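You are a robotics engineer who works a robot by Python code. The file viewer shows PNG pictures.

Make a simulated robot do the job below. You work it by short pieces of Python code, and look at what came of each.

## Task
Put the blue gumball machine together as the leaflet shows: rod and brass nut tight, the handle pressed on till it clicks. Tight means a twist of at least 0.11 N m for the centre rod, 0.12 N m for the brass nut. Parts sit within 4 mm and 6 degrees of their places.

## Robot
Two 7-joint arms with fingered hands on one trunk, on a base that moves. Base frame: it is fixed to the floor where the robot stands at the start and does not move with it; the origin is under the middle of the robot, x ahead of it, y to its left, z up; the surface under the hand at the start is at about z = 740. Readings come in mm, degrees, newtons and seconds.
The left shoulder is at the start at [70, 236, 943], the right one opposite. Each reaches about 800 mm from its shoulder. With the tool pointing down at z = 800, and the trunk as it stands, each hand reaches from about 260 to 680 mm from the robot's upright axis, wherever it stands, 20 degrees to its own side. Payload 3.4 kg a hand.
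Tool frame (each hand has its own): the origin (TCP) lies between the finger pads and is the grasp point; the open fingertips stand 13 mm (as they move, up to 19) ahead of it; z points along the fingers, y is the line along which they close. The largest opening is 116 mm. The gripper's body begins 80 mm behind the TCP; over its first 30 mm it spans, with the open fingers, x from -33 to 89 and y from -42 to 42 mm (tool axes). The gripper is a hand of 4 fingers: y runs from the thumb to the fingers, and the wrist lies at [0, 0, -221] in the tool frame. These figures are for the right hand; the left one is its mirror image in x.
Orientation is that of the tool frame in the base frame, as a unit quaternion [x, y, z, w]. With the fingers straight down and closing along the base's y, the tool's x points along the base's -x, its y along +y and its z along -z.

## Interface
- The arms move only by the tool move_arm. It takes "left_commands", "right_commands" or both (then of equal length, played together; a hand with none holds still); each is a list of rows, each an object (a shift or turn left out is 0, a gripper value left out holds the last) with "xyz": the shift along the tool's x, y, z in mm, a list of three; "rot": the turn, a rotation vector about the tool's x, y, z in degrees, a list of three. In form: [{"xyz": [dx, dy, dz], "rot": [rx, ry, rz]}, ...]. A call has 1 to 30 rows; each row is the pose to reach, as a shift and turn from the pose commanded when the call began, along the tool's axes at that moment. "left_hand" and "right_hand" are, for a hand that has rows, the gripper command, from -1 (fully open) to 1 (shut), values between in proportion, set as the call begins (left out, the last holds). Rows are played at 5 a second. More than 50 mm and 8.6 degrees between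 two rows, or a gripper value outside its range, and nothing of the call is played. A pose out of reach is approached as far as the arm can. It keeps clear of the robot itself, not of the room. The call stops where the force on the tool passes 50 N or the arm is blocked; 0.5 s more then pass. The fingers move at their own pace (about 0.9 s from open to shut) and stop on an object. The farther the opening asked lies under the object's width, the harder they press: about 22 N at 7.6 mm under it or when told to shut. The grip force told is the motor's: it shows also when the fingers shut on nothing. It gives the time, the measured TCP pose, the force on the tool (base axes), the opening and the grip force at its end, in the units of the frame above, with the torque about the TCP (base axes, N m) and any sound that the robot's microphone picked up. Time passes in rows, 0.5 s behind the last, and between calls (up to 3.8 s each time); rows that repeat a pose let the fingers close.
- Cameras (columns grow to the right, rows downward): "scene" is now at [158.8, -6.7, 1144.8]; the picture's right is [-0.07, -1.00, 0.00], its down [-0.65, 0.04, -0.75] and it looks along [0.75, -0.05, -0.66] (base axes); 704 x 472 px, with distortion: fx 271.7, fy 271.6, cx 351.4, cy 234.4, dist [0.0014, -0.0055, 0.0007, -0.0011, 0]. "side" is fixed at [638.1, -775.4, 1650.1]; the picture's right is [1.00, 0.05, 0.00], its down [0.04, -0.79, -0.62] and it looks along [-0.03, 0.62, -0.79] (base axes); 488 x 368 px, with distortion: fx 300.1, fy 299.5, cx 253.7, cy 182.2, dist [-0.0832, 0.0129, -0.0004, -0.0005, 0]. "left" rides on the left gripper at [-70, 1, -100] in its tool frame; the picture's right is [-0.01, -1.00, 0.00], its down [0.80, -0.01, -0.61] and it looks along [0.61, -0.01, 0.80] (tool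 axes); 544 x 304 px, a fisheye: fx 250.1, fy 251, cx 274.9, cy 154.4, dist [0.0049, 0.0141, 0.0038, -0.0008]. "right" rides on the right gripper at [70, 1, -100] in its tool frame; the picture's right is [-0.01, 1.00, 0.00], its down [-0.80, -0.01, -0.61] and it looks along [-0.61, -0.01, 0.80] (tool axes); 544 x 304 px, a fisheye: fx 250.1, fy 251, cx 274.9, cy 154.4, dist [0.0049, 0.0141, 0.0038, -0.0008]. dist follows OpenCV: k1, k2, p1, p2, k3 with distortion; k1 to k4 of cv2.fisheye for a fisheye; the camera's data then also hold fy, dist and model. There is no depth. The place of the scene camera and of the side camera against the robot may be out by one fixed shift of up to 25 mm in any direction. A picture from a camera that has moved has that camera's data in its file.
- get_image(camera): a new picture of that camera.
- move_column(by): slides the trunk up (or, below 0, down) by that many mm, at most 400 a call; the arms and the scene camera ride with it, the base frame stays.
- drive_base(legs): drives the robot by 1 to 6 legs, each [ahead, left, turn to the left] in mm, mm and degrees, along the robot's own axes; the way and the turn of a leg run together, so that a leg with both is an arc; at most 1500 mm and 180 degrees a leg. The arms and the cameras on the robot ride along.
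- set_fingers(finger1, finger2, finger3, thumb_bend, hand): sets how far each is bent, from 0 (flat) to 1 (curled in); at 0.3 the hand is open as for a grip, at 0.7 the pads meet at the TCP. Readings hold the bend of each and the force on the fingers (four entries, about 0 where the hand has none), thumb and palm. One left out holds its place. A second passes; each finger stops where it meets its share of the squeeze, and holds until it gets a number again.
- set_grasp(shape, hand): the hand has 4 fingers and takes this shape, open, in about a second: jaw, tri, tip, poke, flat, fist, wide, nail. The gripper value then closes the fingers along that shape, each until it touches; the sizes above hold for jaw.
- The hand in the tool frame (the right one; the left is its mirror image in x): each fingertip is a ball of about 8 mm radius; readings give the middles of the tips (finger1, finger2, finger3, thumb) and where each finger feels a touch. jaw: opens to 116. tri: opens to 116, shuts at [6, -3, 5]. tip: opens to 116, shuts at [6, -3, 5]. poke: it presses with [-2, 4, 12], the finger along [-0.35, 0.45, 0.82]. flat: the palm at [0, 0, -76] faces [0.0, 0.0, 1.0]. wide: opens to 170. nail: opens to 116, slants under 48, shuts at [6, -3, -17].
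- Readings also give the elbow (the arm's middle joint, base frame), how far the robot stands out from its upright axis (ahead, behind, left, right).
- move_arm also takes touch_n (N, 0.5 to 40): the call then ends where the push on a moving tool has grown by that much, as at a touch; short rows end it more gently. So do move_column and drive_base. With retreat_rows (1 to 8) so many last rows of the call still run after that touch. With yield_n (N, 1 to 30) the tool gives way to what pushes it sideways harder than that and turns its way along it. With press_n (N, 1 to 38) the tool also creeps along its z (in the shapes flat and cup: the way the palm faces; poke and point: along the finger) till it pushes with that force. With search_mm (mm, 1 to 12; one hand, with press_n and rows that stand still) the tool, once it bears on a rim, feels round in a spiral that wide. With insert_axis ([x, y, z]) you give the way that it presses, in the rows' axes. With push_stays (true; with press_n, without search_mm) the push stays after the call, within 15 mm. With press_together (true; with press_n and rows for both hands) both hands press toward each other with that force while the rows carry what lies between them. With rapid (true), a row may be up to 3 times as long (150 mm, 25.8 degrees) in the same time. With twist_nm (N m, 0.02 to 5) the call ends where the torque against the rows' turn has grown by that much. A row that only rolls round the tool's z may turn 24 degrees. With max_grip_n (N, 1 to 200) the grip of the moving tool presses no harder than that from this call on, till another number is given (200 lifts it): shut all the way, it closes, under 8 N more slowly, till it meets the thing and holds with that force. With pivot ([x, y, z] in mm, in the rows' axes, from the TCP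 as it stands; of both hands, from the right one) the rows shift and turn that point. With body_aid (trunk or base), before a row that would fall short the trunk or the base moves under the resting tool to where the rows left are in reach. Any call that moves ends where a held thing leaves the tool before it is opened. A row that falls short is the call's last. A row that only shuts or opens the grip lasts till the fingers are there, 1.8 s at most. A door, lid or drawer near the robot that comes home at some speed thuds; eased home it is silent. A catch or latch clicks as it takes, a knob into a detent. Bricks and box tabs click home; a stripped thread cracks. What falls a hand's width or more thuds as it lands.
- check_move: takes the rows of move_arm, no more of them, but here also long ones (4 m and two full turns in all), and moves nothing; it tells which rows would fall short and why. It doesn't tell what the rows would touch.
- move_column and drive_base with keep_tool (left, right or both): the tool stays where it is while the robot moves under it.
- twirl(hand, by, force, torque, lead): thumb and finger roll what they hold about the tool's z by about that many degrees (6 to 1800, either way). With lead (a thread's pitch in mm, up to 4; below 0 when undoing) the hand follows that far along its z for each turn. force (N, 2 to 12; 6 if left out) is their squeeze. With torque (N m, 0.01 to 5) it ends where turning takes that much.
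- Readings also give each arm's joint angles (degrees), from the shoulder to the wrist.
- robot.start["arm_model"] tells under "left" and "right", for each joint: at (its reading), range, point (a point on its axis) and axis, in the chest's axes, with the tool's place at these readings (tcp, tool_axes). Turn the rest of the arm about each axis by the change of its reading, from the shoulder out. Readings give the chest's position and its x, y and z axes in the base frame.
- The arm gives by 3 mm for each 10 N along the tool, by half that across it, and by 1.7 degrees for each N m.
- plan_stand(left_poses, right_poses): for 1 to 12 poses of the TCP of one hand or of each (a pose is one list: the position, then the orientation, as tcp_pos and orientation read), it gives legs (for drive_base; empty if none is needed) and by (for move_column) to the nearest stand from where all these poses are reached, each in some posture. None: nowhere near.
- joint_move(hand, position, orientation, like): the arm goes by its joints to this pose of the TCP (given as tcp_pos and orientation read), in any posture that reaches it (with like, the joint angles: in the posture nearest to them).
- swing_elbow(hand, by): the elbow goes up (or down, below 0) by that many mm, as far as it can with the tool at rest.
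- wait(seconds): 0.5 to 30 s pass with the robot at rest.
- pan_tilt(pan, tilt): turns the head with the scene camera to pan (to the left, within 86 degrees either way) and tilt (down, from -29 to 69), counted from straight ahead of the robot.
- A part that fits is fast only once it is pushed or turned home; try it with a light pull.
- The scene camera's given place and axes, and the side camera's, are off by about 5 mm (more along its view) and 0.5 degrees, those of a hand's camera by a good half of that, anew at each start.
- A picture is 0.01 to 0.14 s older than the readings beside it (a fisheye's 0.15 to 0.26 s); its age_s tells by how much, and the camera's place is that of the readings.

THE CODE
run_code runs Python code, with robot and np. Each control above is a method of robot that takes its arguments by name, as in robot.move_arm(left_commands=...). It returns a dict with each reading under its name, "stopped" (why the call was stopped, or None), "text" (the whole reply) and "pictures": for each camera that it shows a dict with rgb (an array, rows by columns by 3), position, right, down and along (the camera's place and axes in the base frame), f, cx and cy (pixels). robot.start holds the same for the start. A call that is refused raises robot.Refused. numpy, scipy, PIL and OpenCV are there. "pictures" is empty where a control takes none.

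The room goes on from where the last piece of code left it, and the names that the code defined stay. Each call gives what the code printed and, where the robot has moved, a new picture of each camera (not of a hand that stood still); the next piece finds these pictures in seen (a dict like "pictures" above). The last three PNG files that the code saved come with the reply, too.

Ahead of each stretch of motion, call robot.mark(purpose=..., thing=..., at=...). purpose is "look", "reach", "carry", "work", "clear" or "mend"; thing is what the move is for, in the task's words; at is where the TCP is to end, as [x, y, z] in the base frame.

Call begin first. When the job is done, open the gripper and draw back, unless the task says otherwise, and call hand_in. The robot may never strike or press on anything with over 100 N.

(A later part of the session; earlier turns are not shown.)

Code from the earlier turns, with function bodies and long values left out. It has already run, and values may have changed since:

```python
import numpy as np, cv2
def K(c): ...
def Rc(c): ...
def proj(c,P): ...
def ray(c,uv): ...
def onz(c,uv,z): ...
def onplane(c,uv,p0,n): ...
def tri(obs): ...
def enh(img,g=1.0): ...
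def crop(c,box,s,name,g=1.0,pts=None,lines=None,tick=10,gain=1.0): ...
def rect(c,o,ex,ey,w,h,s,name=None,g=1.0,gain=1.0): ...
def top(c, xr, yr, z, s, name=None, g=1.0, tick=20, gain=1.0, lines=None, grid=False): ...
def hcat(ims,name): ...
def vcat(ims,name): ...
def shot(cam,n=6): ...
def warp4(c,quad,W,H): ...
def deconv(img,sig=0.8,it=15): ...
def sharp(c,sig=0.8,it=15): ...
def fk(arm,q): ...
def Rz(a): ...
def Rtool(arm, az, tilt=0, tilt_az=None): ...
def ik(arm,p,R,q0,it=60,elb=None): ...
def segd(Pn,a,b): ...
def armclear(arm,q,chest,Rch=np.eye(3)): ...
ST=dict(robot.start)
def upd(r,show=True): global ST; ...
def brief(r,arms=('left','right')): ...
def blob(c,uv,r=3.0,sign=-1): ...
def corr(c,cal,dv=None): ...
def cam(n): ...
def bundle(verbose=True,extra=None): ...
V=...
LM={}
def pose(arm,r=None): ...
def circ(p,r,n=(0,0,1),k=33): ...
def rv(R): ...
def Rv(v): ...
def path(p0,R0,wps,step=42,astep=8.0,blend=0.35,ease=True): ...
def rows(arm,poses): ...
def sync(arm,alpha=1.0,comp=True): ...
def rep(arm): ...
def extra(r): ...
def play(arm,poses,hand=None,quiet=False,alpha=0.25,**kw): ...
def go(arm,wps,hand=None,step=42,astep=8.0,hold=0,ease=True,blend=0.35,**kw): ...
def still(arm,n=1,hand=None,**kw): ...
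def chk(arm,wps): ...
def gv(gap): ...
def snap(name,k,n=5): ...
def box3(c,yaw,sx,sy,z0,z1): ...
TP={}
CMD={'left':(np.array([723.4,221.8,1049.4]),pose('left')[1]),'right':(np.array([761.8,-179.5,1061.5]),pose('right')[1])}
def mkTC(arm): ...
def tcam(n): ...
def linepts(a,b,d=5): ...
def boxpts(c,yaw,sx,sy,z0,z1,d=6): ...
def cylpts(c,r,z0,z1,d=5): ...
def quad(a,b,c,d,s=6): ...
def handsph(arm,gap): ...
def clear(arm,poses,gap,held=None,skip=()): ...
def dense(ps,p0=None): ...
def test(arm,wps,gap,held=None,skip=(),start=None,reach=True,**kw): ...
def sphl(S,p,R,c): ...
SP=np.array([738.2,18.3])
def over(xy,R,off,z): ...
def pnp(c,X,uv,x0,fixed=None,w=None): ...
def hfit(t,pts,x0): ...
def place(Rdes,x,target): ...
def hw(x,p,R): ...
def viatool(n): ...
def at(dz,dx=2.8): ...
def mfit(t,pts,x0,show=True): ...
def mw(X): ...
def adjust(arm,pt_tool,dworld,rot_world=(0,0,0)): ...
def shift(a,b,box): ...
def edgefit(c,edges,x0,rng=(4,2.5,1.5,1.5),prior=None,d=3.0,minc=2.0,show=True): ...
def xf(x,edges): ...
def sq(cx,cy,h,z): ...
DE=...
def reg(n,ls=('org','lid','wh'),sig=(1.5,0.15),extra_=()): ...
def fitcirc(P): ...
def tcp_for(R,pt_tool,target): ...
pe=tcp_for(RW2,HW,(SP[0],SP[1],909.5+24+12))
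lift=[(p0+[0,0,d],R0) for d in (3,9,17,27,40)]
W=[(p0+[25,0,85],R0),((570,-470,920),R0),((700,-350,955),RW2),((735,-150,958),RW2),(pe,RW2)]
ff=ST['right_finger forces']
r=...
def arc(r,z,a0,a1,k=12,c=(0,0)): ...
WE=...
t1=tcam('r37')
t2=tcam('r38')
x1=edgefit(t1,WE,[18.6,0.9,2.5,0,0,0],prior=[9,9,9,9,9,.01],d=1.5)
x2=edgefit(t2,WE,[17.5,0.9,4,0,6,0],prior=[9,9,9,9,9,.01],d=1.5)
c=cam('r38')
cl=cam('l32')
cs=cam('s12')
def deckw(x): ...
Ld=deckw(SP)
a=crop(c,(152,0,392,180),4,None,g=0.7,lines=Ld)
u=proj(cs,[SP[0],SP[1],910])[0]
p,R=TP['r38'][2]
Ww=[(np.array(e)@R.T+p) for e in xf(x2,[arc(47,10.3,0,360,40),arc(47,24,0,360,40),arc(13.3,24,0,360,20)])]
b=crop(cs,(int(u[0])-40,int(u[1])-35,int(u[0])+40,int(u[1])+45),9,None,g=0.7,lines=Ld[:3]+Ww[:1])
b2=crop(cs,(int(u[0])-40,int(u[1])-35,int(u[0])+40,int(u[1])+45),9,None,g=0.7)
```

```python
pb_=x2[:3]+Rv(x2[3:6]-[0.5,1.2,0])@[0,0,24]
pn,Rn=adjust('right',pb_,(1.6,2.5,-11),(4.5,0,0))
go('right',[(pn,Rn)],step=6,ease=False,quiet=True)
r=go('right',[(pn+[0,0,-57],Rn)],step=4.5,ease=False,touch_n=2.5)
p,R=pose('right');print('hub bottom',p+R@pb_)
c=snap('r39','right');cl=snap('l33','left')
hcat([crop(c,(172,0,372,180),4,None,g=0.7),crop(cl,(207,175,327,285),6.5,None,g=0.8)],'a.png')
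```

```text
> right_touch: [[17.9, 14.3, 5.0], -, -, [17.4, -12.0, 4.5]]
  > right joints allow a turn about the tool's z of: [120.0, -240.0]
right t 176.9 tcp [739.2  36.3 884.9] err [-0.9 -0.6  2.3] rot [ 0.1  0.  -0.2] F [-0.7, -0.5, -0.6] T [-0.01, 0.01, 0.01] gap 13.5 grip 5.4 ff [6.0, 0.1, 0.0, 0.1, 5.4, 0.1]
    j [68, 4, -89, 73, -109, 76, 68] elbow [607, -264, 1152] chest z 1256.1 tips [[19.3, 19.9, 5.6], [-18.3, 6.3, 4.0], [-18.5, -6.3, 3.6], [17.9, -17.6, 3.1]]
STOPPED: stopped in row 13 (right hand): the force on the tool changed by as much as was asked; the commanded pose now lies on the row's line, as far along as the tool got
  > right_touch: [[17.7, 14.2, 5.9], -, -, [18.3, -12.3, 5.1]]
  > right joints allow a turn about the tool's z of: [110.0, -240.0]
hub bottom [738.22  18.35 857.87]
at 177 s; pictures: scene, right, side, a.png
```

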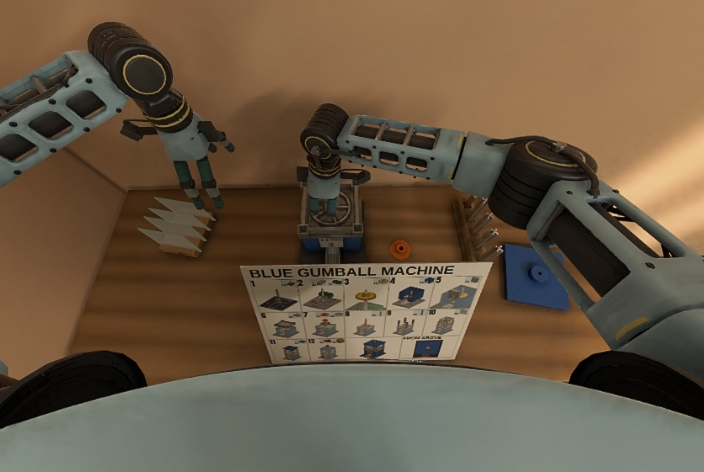

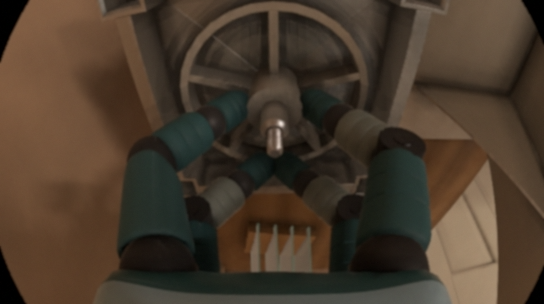

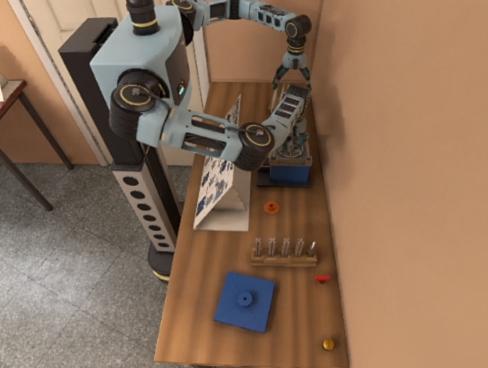

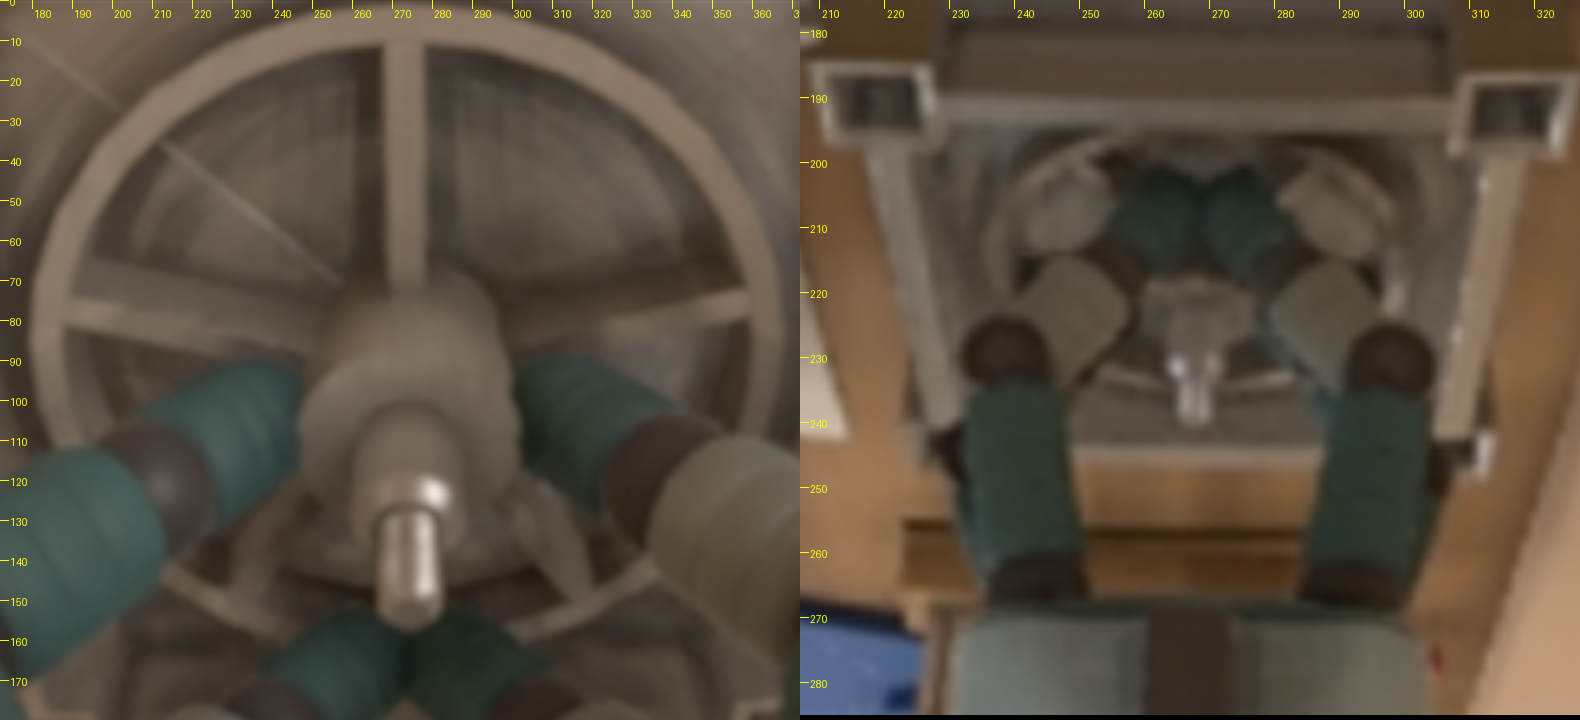

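```python
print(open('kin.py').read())
p0,R0=CMD['right']
RO=Rtool('right',-88.5)
po=over(LM['org'][:2],RO,(19,0),790)
W=[(p0+[0,0,45],R0),((738,-20,945),RO),((715,-135,925),RO),(po+[5,0,40],RO),(po,RO)]
test('right',W,40,skip=('housing',))
test('right',W[2:],40,start=W[1])
print(LM['org'])
```

```text
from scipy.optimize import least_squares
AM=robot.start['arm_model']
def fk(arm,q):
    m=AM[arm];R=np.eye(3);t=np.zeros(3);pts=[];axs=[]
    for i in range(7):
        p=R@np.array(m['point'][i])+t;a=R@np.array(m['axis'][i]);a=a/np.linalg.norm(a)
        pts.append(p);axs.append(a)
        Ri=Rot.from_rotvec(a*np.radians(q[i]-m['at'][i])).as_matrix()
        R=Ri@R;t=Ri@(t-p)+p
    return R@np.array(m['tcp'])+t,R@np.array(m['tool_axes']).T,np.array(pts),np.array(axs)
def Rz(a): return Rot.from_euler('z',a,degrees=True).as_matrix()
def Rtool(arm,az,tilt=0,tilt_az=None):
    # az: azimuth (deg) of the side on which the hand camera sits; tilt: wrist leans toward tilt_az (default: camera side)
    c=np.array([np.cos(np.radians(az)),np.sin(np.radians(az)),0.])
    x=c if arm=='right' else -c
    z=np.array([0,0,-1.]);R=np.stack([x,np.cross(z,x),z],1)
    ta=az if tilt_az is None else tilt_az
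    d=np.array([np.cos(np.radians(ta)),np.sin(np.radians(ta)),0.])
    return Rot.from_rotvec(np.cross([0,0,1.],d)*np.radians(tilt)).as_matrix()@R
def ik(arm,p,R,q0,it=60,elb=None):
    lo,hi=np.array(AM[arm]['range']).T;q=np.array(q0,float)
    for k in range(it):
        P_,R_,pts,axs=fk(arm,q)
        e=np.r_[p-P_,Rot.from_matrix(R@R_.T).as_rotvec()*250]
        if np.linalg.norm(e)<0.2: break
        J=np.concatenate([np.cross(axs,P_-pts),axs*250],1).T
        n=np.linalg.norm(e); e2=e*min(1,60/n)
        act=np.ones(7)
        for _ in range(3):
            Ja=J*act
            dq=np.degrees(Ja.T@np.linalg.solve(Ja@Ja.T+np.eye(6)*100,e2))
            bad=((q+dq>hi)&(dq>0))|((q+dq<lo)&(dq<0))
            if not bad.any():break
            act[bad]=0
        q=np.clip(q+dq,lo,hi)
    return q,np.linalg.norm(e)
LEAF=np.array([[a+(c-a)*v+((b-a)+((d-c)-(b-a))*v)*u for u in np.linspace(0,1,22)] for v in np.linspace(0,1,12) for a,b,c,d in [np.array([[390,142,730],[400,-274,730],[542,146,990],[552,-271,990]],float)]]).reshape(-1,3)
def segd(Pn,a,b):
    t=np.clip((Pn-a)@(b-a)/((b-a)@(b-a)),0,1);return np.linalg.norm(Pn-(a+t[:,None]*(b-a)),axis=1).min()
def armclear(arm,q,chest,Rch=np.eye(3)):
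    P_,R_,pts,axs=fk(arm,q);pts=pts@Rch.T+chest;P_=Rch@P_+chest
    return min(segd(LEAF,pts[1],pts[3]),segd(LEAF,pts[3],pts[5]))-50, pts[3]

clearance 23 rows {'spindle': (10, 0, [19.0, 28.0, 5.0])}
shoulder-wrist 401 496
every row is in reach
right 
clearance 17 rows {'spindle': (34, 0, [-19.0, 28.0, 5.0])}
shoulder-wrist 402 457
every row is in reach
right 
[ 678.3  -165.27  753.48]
at 177 s; pictures: scene, side
```

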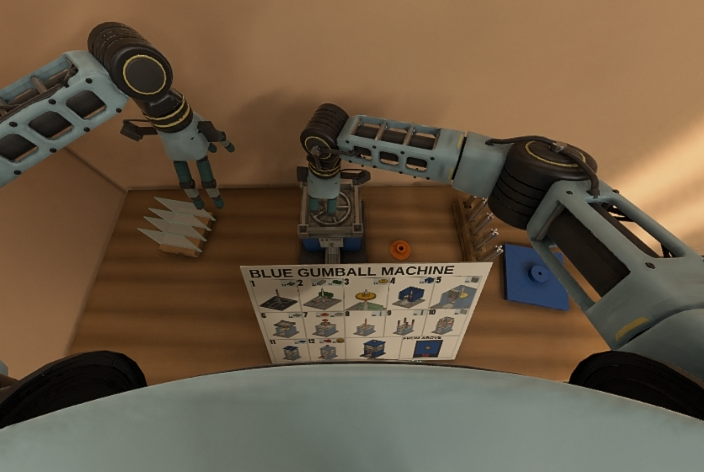

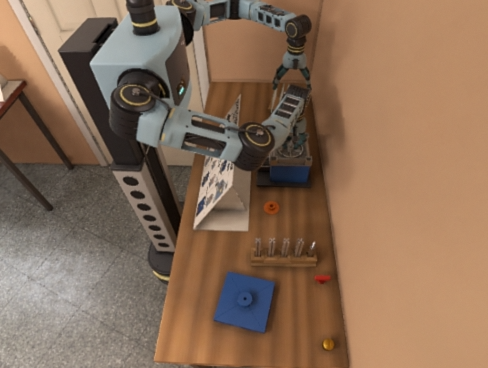

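```python
LEAF=quad((395,147,739),(405,-273,739),(557,-269,1003),(545,151,1004),10)
def armtest(arm,poses,q=None):
    q=np.array(ST[arm+'_joint angles']) if q is None else q
    ch=np.array(ST['chest position']);Rch=np.array(ST['chest axes']).T;out=[]
    for p,R in poses:
        q,e=ik(arm,Rch.T@(np.array(p)-ch),Rch.T@R,q);d,el=armclear(arm,q,ch,Rch);out.append((round(d),round(e,1),el.round().tolist(),q.round().astype(int).tolist()))
    i=int(np.argmin([o[0] for o in out]));print('min',i,out[i]);print('end',out[-1]);return q
armtest('right',path(*CMD['right'],W+[(po-[0,0,35],RO)]))
print(TP['r34'][0],V['r34'][1].keys())
```

```text
min 10 (24, np.float64(0.0), [558.0, -390.0, 1114.0], [56, 31, -99, 91, -122, 66, 67])
end (24, np.float64(0.0), [558.0, -390.0, 1114.0], [56, 31, -99, 91, -122, 66, 67])
[ 736.85 -150.12  829.79] dict_keys(['position', 'right', 'down', 'along', 'f', 'cx', 'cy', 'fy', 'dist', 'model', 'age_s', 'rgb'])
at 177 s; pictures: none, as the robot has not moved
```

```python
robot.mark(purpose="clear", thing="white wheel", at=[float(x) for x in W[0][0]])
still('right',2,hand=gv(40),quiet=True)
go('right',[(p0+[0,0,42],R0)],step=22,ease=False,quiet=True)
robot.mark(purpose="reach", thing="orange disc", at=[float(po[0]),float(po[1]),758.0])
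r=go('right',[((738,5,948),RO)]+W[2:],hand=gv(36),hold=2)
c=snap('r40','right');cl=snap('l34','left')
oc=LM['org']
hcat([crop(c,(202,20,342,160),6,None,g=0.8,lines=[circ([oc[0],oc[1],753.6],11),circ([oc[0],oc[1],743],28)]),crop(cl,(207,175,327,285),6.5,None,g=0.8)],'a.png')
print(armclear('right',np.array(ST['right_joint angles']),np.array(ST['chest position']),np.array(ST['chest axes']).T))
```

```text
> left_mean force: [-0.23, -0.05, 0.27]
  > right_mean force: [-0.08, -0.28, 0.06]
  > right joints allow a turn about the tool's z of: [110.0, -240.0]
  > right joints allow a turn about the tool's z of: [120.0, -240.0]
right t 182.5 tcp [ 680.6 -146.6  789.1] err [ 2.8 -0.3 -0.9] rot [0.1 0.1 0.3] F [0.1, -0.2, -0.1] T [-0.01, -0.03, -0.02] gap 35.9 grip 0.0 ff [0.0, 0.0, 0.0, 0.1, 0.0, 0.1]
    j [58, 34, -97, 97, -121, 70, 68] elbow [558, -403, 1129] chest z 1254.8 tips [[19.0, 25.9, 5.2], [-19.3, 25.2, 4.1], [-19.7, -25.8, 3.5], [18.0, -25.7, 5.0]]
  > left_mean force: [-0.09, -0.12, -0.11]
  > right_mean force: [-0.08, 0.04, -0.07]
  > right joints allow a turn about the tool's z of: [110.0, -250.0]
(np.float64(39.97649249362313), array([ 559.63, -403.93, 1125.38]))
at 182 s; pictures: scene, right, side, a.png
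```

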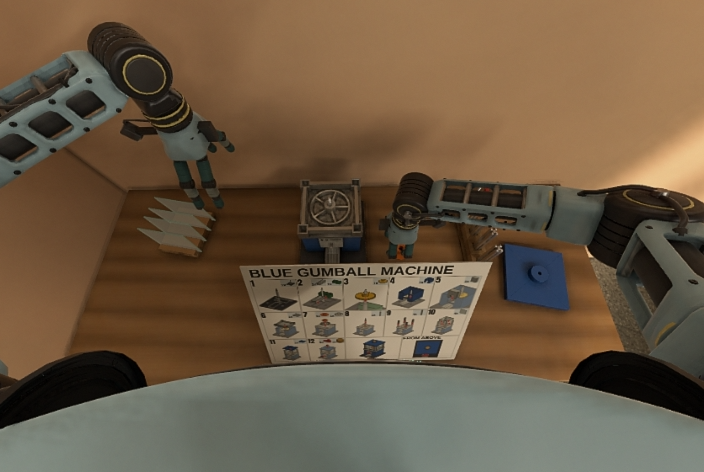

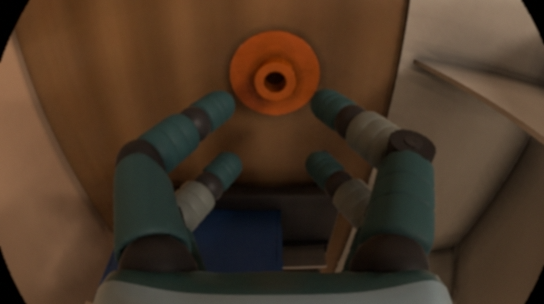

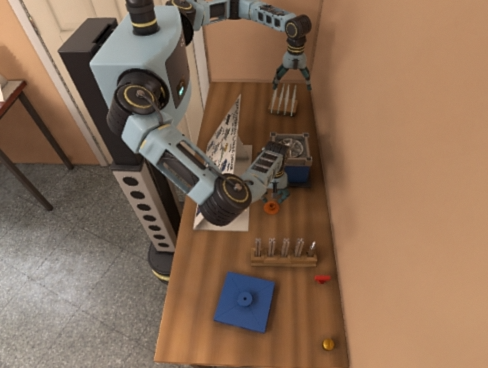

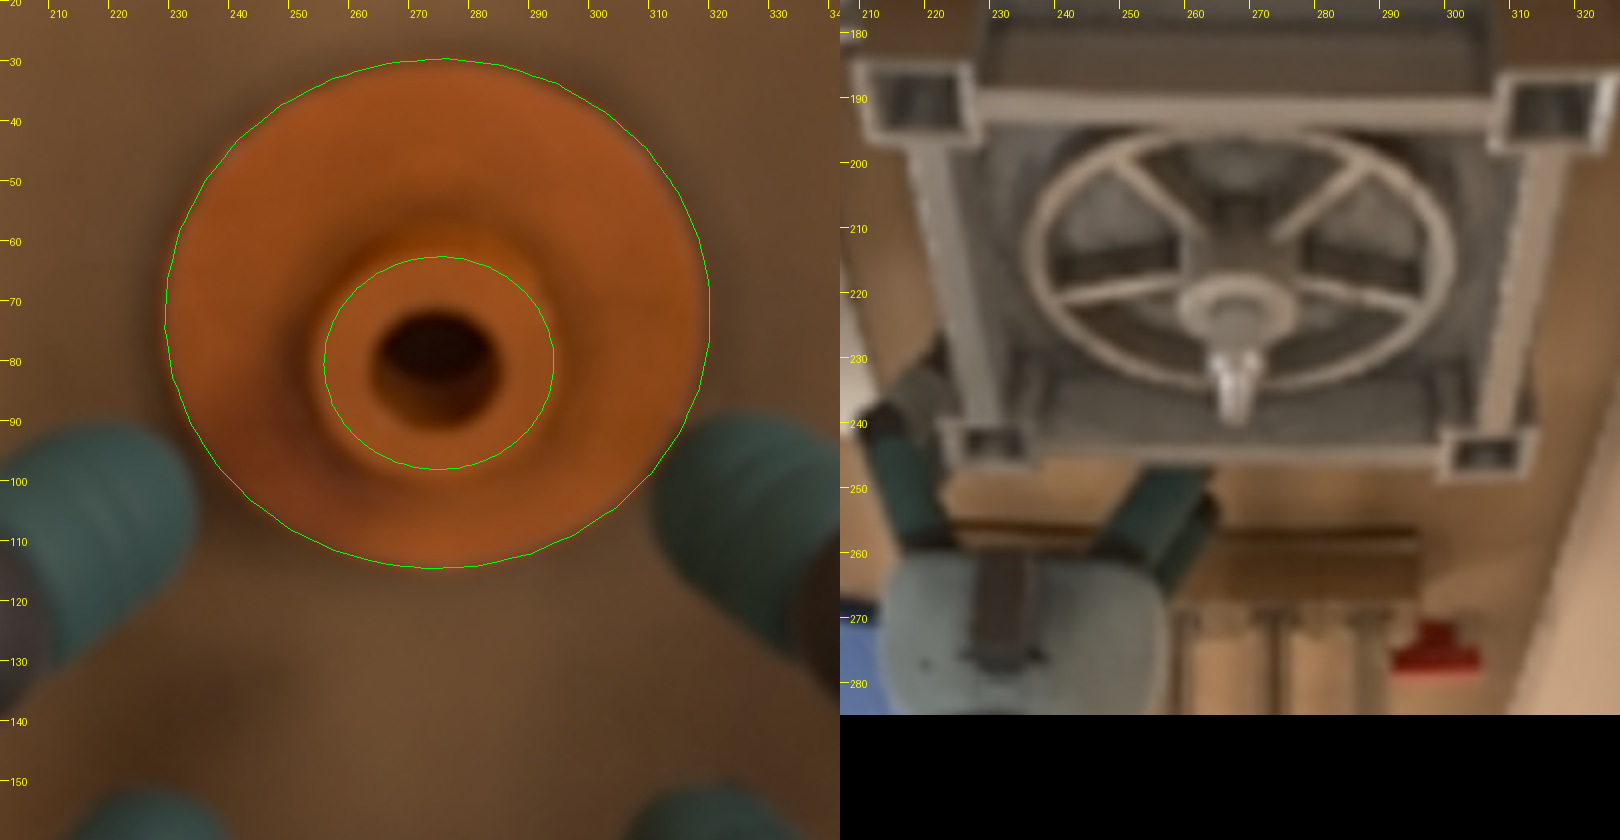

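```python
tc=tcam('r40');p,R=pose('right')
for zt in (33.5,35.5,37.5):
    print(zt,onz(tc,np.array([[274.6,81.7]]),zt), np.ptp(onz(tc,np.array([[254,81],[295,81]]),zt)[:,1]),np.ptp(onz(tc,np.array([[263.5,81.7],[285.7,81.7]]),zt)[:,1]))
for zt in (43,45,47,49):
    print(zt,fitcirc(onz(tc,np.array([[230,72],[319.5,72],[275,115],[275,31],[243,42.5],[307,42.5],[243,102]]),zt)))
print(p,CMD['right'][0])
```

```text
33.5 [[20.13  1.61 33.5 ]] 23.241634510829886 12.58494955763851
35.5 [[19.37  1.62 35.5 ]] 23.58762219428553 12.772296000154185
37.5 [[18.61  1.62 37.5 ]] 23.93360987774118 12.95964244266986
43 (array([20.77,  1.88]), np.float64(27.165222583299848))
45 (array([20.07,  1.88]), np.float64(27.54291210409603))
47 (array([19.36,  1.89]), np.float64(27.920601624892228))
49 (array([18.66,  1.9 ]), np.float64(28.298291145688406))
[ 680.6 -146.6  789.1] [ 678.5  -146.36  789.77]
at 182 s; pictures: none, as the robot has not moved
```

```python
p0,R0=CMD['right']
go('right',[((678.7,-147.1,764),R0)],quiet=True)
go('right',[((678.7,-147.1,755.5),R0)],step=3,ease=False,touch_n=2)
still('right',4,hand=1.0,max_grip_n=10)
c=snap('r41','right')
crop(c,(192,30,352,180),6,'a.png',g=0.8)
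```

```text
> right joints allow a turn about the tool's z of: [130.0, -250.0]
right t 184.8 tcp [ 681.1 -146.5  756.3] err [2.4 0.6 0.8] rot [-0.   0.1  0.2] F [0.4, 1.1, 0.7] T [-0.02, 0.04, 0.03] gap 35.9 grip 0.1 ff [1.4, 0.1, 0.0, 0.0, 0.0, 0.1]
    j [56, 31, -98, 91, -122, 67, 67] elbow [557, -392, 1114] chest z 1254.8 tips [[19.6, 25.9, 3.9], [-19.3, 25.2, 4.1], [-19.7, -25.8, 3.5], [18.0, -25.7, 5.0]]
STOPPED: stopped in row 3 (right hand): the force on the tool changed by as much as was asked; the commanded pose now lies on the row's line, as far along as the tool got
  > right_touch: [[18.4, 28.6, 14.3], -, -, -]
  > right joints allow a turn about the tool's z of: [130.0, -250.0]
right t 186.5 tcp [ 681.2 -146.7  756.2] err [ 0.1 -0.2 -0.1] rot [ 0.1 -0.1 -0. ] F [0.0, 0.1, 1.0] T [-0.04, -0.03, -0.02] gap 23.3 grip 10.0 ff [1.2, 0.0, 0.0, 0.1, 0.9, 0.0]
    j [56, 32, -98, 91, -122, 67, 67] elbow [557, -392, 1114] chest z 1254.8 tips [[18.7, 21.8, 3.5], [-19.5, 9.7, 4.7], [-19.0, -10.8, 4.0], [18.2, -24.2, 4.6]]
  > left_mean force: [0.12, 0.05, 0.13]
  > right_mean force: [0.03, -0.08, 1.24]
  > right_touch: [[17.7, 19.2, 9.4], -, -, [18.8, -24.5, 14.7]]
  > right joints allow a turn about the tool's z of: [130.0, -250.0]
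at 187 s; pictures: scene, right, side, a.png
```

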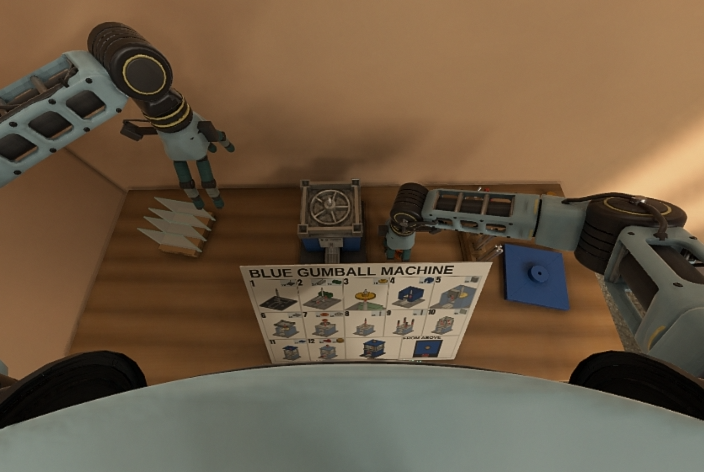

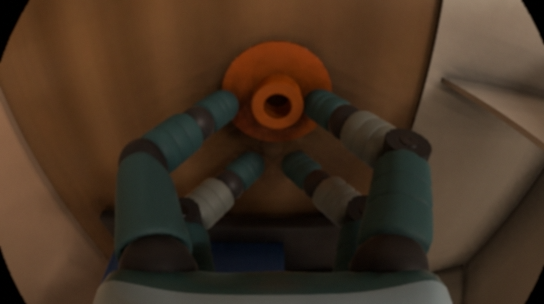

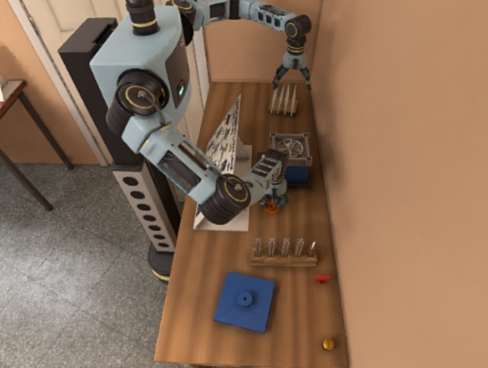

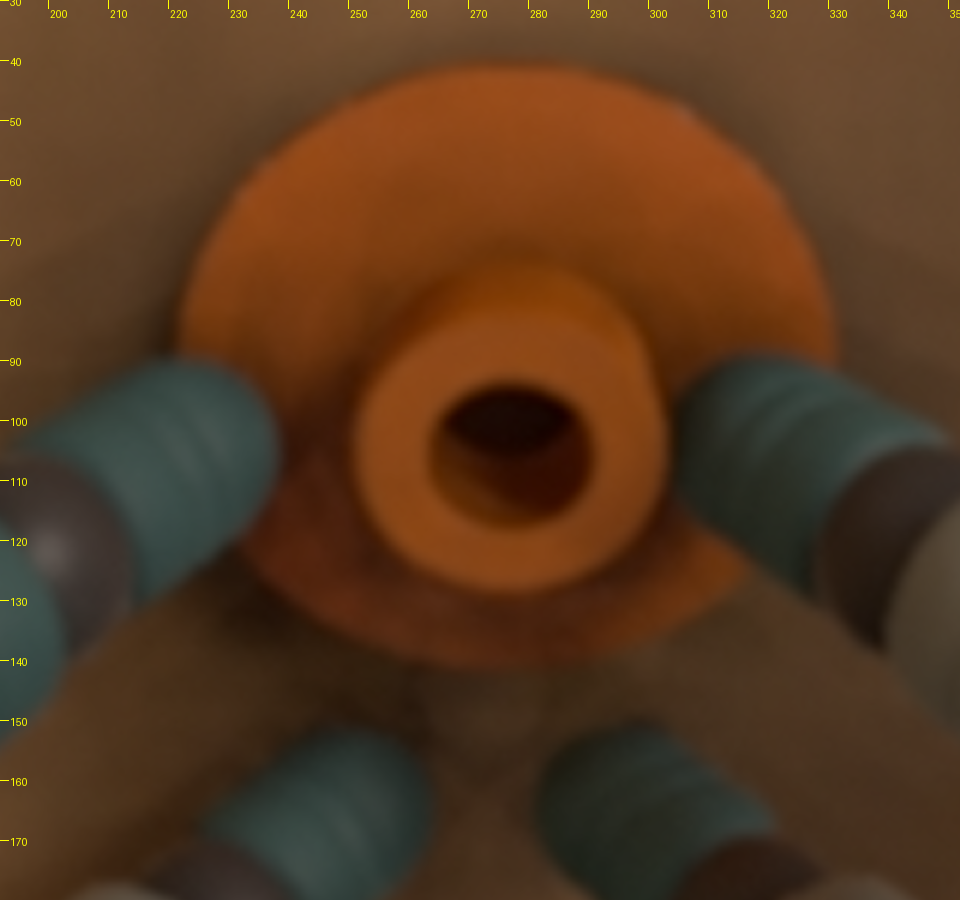

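```python
p0,R0=CMD['right']
pn=p0+R0@np.array([0.3,1.6,-1.2])
play('right',[(pn,R0)]*4,hand=1.0,max_grip_n=10)
c=snap('r42','right')
crop(c,(192,30,352,180),6,'a.png',g=0.8)
```

```text
right t 187.5 tcp [ 677.6 -147.2  757.8] err [-1.9 -0.3  0.3] rot [ 0.1 -0.1 -0. ] F [0.8, 0.5, -0.3] T [-0.02, 0.03, 0.02] gap 21.8 grip 10.5 ff [9.8, 0.1, 0.1, 0.0, 9.0, 0.1]
    j [56, 32, -98, 92, -122, 67, 67] elbow [556, -395, 1113] chest z 1254.8 tips [[19.5, 21.5, 4.8], [-18.8, 5.0, 2.6], [-18.5, -6.5, 2.8], [18.2, -22.6, 5.0]]
  > left_mean force: [0.31, 0.09, -0.15]
  > right_mean force: [-0.22, -0.37, 0.18]
  > right_touch: [[18.5, 15.7, 5.4], -, -, [19.2, -23.8, 13.2]]
  > right joints allow a turn about the tool's z of: [130.0, -250.0]
at 188 s; pictures: scene, side, a.png
```

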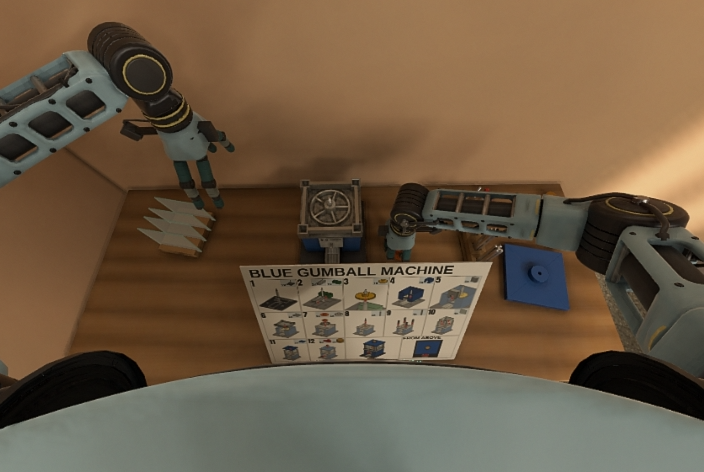

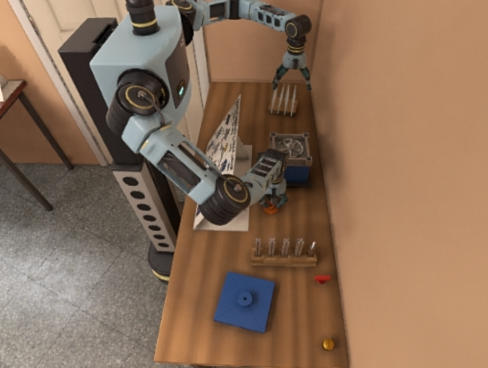

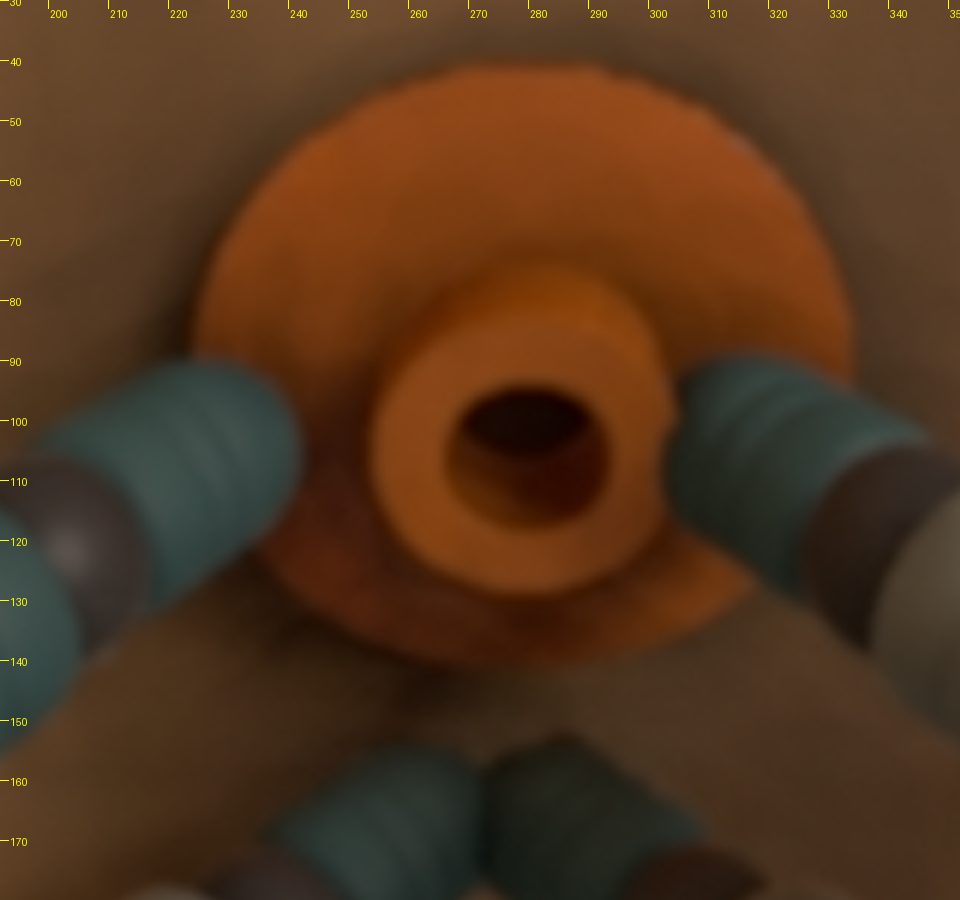

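```python
robot.mark(purpose="mend", thing="orange disc", at=[676.0,-147.0,758.5])
p0,R0=CMD['right']
play('right',[(p0,R0),(p0+[0,0,0.5],R0)],hand=gv(36),quiet=True)
pn=p0+R0@np.array([0,2.6,-1.0])
play('right',[(pn,R0)]*2)
c=snap('r43','right')
crop(c,(192,30,352,180),6,'a.png',g=0.8)
```

```text
> right joints allow a turn about the tool's z of: [130.0, -250.0]
right t 189.4 tcp [ 675.9 -148.9  759.9] err [-0.6 -1.8  1.3] rot [-0.  -0.1  0.2] F [0.0, 0.1, 0.2] T [-0.01, 0.03, -0.03] gap 36.3 grip 0.0 ff [0.0, 0.1, 0.0, 0.1, 0.0, 0.1]
    j [56, 32, -98, 93, -123, 67, 68] elbow [556, -399, 1115] chest z 1254.8 tips [[19.1, 25.6, 4.7], [-18.9, 25.0, 4.0], [-19.2, -26.6, 4.2], [18.3, -26.1, 5.1]]
  > right joints allow a turn about the tool's z of: [130.0, -250.0]
at 189 s; pictures: scene, right, side, a.png
```

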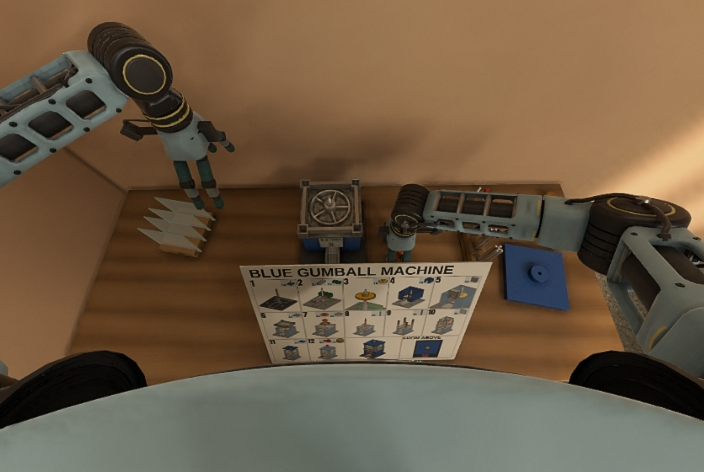

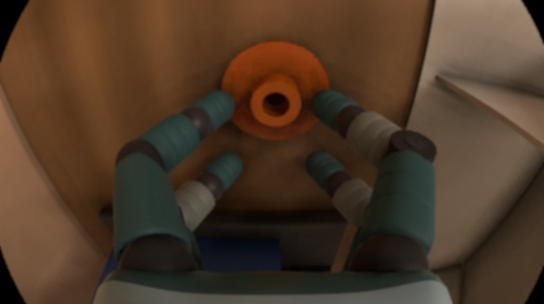

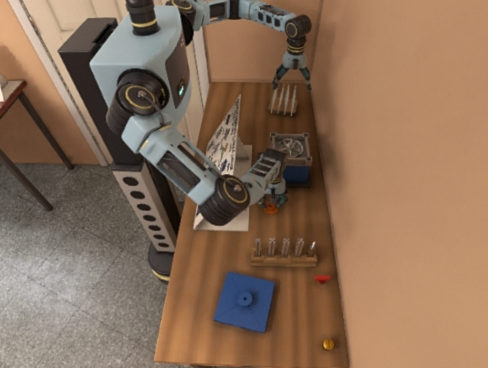

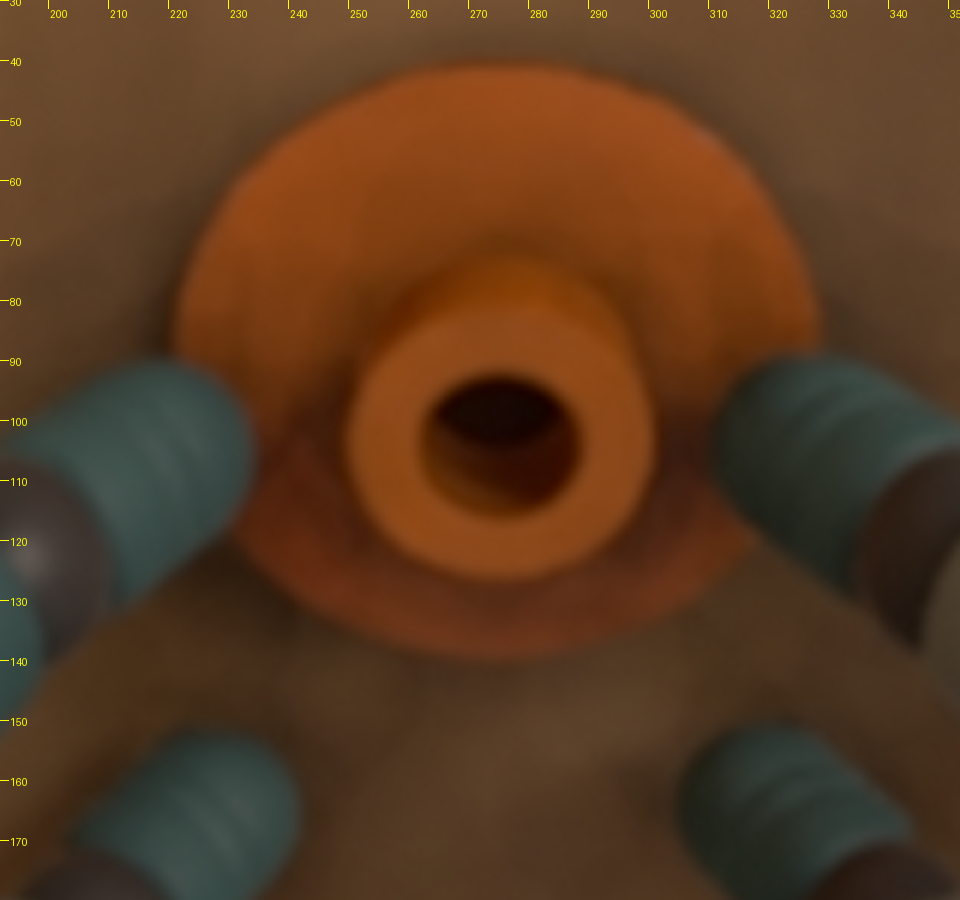

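```python
p0,R0=CMD['right']
pn=p0+R0@np.array([0.3,1.2,0.5])
play('right',[(pn,R0)]*5,hand=1.0,max_grip_n=10)
c=snap('r44','right')
crop(c,(192,30,352,180),6,'a.png',g=0.8)
```

```text
right t 191.0 tcp [ 674.7 -147.6  757.6] err [-0.4  0.3 -0.8] rot [-0.1 -0.  -0. ] F [0.5, 0.7, 0.3] T [-0.03, 0.0, 0.03] gap 17.0 grip 0.1 ff [0.1, 0.0, 0.0, 0.0, 0.2, 0.0]
    j [55, 32, -98, 93, -123, 67, 68] elbow [553, -396, 1113] chest z 1254.8 tips [[19.3, 20.8, 5.0], [-18.5, 10.3, 5.2], [-18.6, -8.1, 5.5], [18.5, -19.3, 4.5]]
  > left_mean force: [-0.07, 0.13, -0.33]
  > right_mean force: [-0.34, -0.19, 0.12]
  > right joints allow a turn about the tool's z of: [130.0, -250.0]
at 191 s; pictures: scene, right, side, a.png
```

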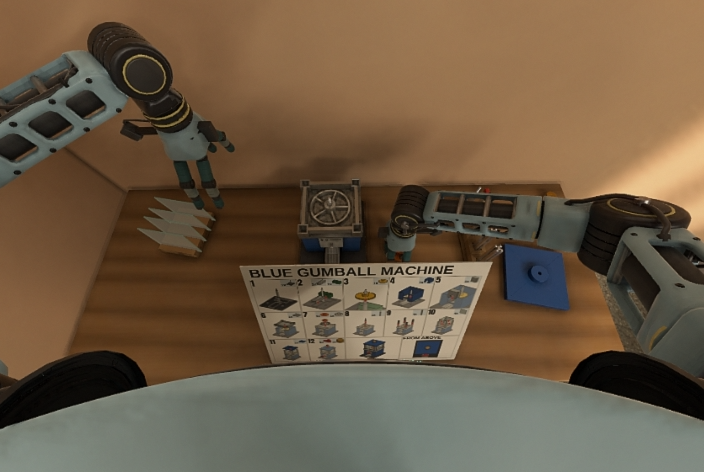

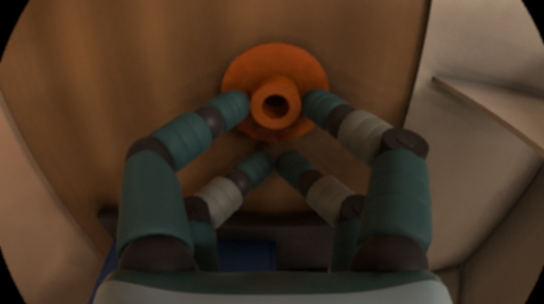

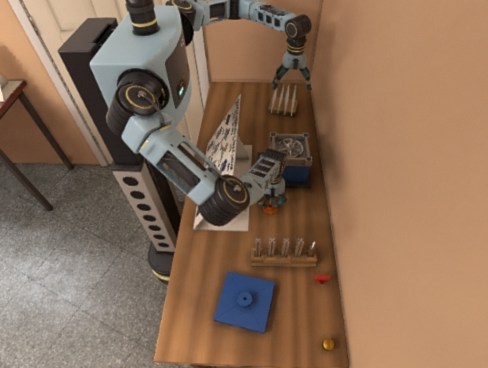

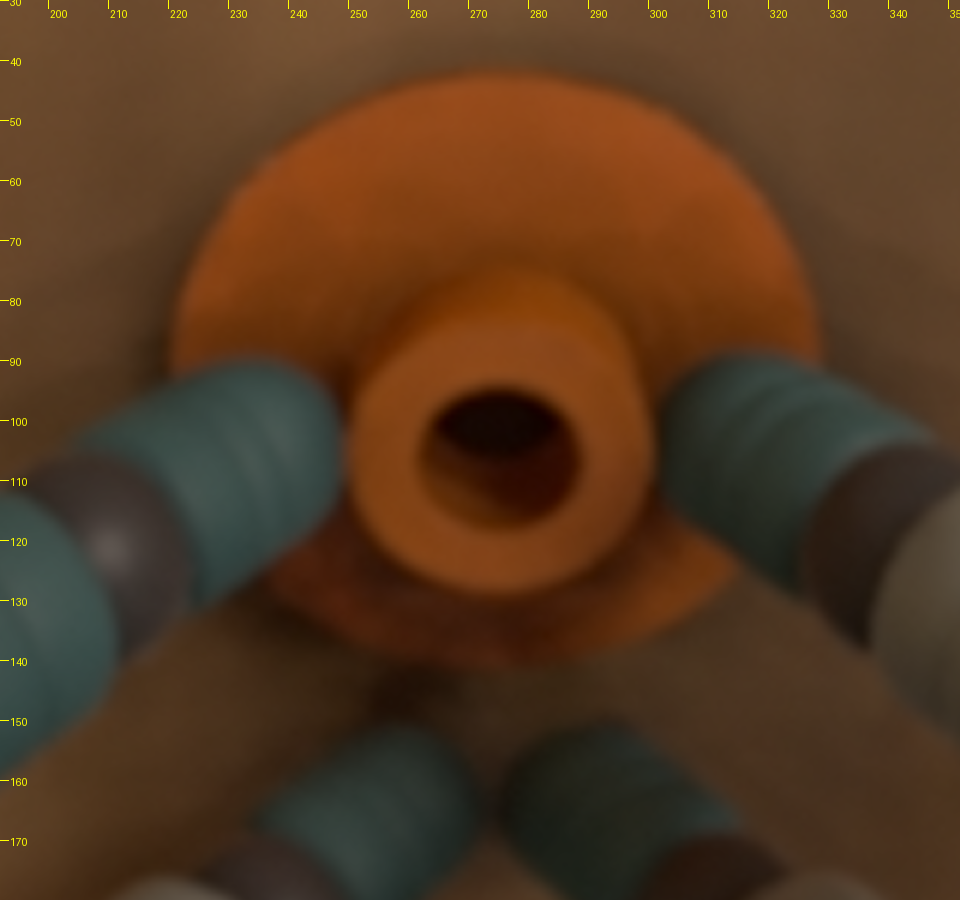

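```python
still('right',2)
ff=ST['right_finger forces'];print(ST.get('right_touch'))
p0,R0=CMD['right']
HO=np.array([19,1.0,4.])
pe=tcp_for(R0,HO,(738.6,18.2,909.5+15+11))
if ff[0]>3 and ff[4]>3:
    robot.mark(purpose="carry", thing="orange disc", at=[float(pe[0]),float(pe[1]),902.0])
    r=play('right',[(p0+[0,0,d],R0) for d in (3,9,17,27,40)])
c=snap('r45','right')
crop(c,(192,30,352,180),6,'a.png',g=0.8)
heldo=np.concatenate([circ(HO+[0,0,z],28) for z in (11,15)])
W=[(p0+[15,0,110],R0),((725,-125,945),R0),(pe+[0,-40,6],R0),(pe,R0)]
test('right',W,24,held=heldo,step=34,reach=False)
```

```text
right t 192.0 tcp [ 674.8 -147.4  757.8] err [-0.2  0.4 -0.4] rot [-0.1 -0.  -0. ] F [0.6, -0.2, -1.4] T [-0.01, 0.02, 0.01] gap 12.9 grip 10.3 ff [9.0, 0.0, 0.1, 0.1, 9.0, 0.0]
    j [55, 32, -98, 93, -123, 67, 68] elbow [553, -396, 1113] chest z 1254.8 tips [[19.1, 19.1, 4.1], [-19.4, 6.3, 3.5], [-19.1, -5.4, 4.5], [17.6, -15.4, 4.7]]
  > left_mean force: [0.19, 0.09, -0.01]
  > right_mean force: [-0.19, -0.26, 0.06]
  > right_touch: [[19.5, 13.1, 3.9], -, -, [18.2, -11.3, 3.8]]
  > right joints allow a turn about the tool's z of: [130.0, -250.0]
[[19.5, 13.1, 3.9], None, None, [18.2, -11.3, 3.8]]
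right t 193.6 tcp [ 674.1 -147.   797.1] err [-0.9  0.7 -1. ] rot [ 0.  -0.1 -0. ] F [-0.3, 0.5, 0.0] T [0.01, 0.0, 0.03] gap 12.7 grip 10.3 ff [9.0, 0.1, 0.1, 0.1, 8.9, 0.0]
    j [58, 35, -96, 100, -121, 72, 69] elbow [556, -410, 1128] chest z 1254.8 tips [[19.1, 19.1, 4.1], [-18.7, 6.2, 4.0], [-19.1, -5.4, 4.5], [17.6, -15.4, 4.7]]
  > right_touch: [[18.7, 12.7, 4.8], -, -, [17.3, -11.1, 3.8]]
  > right joints allow a turn about the tool's z of: [130.0, -250.0]
clearance 23 rows {'spindle': (13, 19, 'held')}
shoulder-wrist 397 505
at 194 s; pictures: scene, right, side, a.png
```

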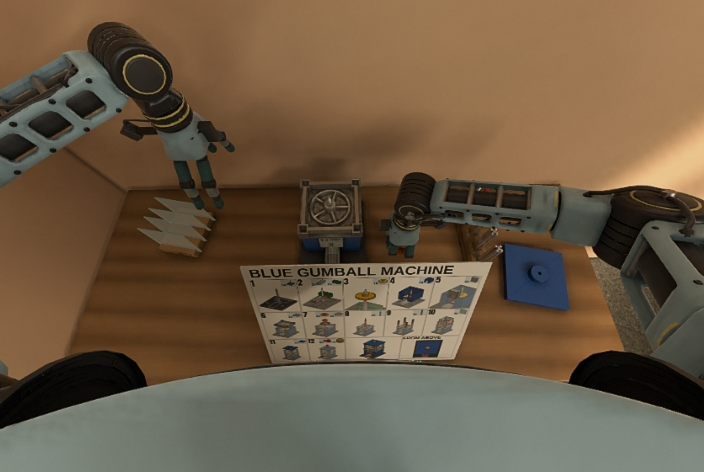

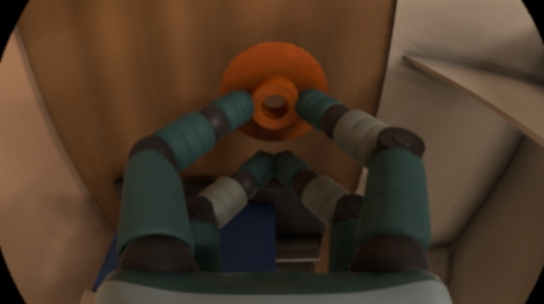

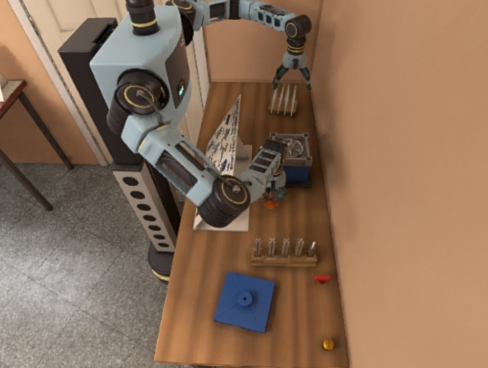

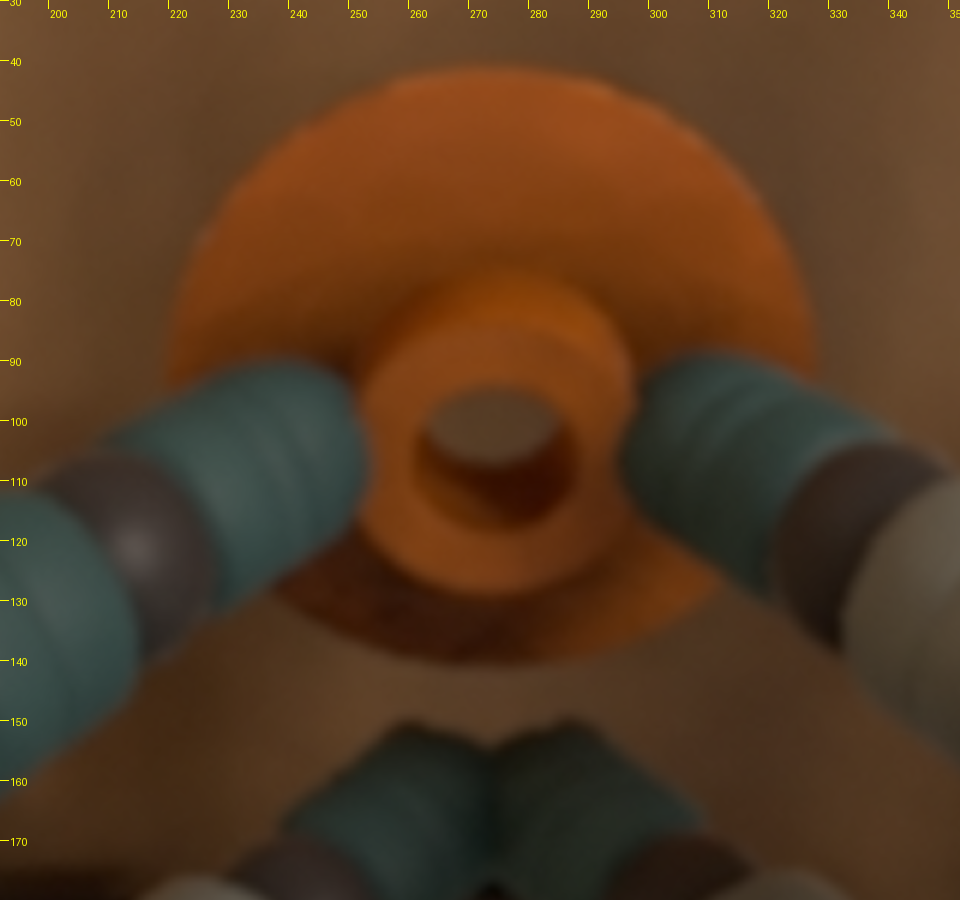

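```python
r=go('right',W,step=34,hold=2)
c=snap('r46','right');cl=snap('l35','left')
OE=[arc(11.8,0,130,230),arc(11.8,0,-50,50),arc(6.4,0,0,360,20),arc(28,11.5,-95,-45),arc(28,11.5,45,95),arc(28,11.5,145,215)]
x1=edgefit(tcam('r44'),OE,[19,1.5,3.5,0,0,0],prior=[9,9,9,9,9,.01],d=1.2)
x2=edgefit(tcam('r46'),OE,[19,1,3.5,0,0,0],prior=[9,9,9,9,9,.01],d=1.2)
hcat([crop(tcam('r46'),(152,0,392,180),4,None,g=0.7,lines=xf(x2,OE)),crop(c,(152,0,392,180),4,None,g=0.7,lines=deckw(SP)+[circ([SP[0],SP[1],909.5],3),circ([SP[0],SP[1],896.5],6),circ([SP[0],SP[1],873],47)])],'a.png')
crop(cl,(197,175,337,295),7,'b.png',g=0.8)
for x,(p,R) in ((x1,TP['r44'][2]),(x2,TP['r46'][2])):
    print('axis',R@Rv(x[3:6])@[0,0,1],'top',p+R@x[:3],'bottom',p+R@(x[:3]+Rv(x[3:6])@[0,0,15]))
```

```text
right t 196.3 tcp [739.9  37.5 940.4] err [0.9 0.3 0.9] rot [ 0.   0.1 -0. ] F [-0.1, 0.6, 0.5] T [0.02, -0.03, 0.03] gap 12.6 grip 10.0 ff [8.5, 0.0, 0.0, 0.0, 8.6, 0.1]
    j [73, 0, -86, 72, -107, 88, 70] elbow [617, -245, 1179] chest z 1256.6 tips [[19.1, 19.1, 4.1], [-18.7, 6.2, 4.0], [-19.1, -5.4, 4.5], [17.6, -15.4, 4.7]]
  > left_mean force: [0.12, 0.13, -0.14]
  > right_mean force: [0.66, 0.7, -0.28]
  > right_touch: [[19.3, 12.6, 4.0], -, -, [18.2, -12.0, 4.1]]
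  > right joints allow a turn about the tool's z of: [120.0, -240.0]
fit [18.45  1.68  4.8   0.53  0.7   0.  ] n 81 / 85 med err 0.28
fit [17.74  1.35  5.79  0.6   1.5   0.  ] n 75 / 85 med err 0.27
axis [ 0.01 -0.01 -1.  ] top [ 673.58 -166.1   752.83] bottom [ 673.71 -166.3   737.83]
axis [ 0.01 -0.03 -1.  ] top [739.09  19.73 934.61] bottom [739.22  19.34 919.62]
at 196 s; pictures: scene, right, side, a.png, b.png
```

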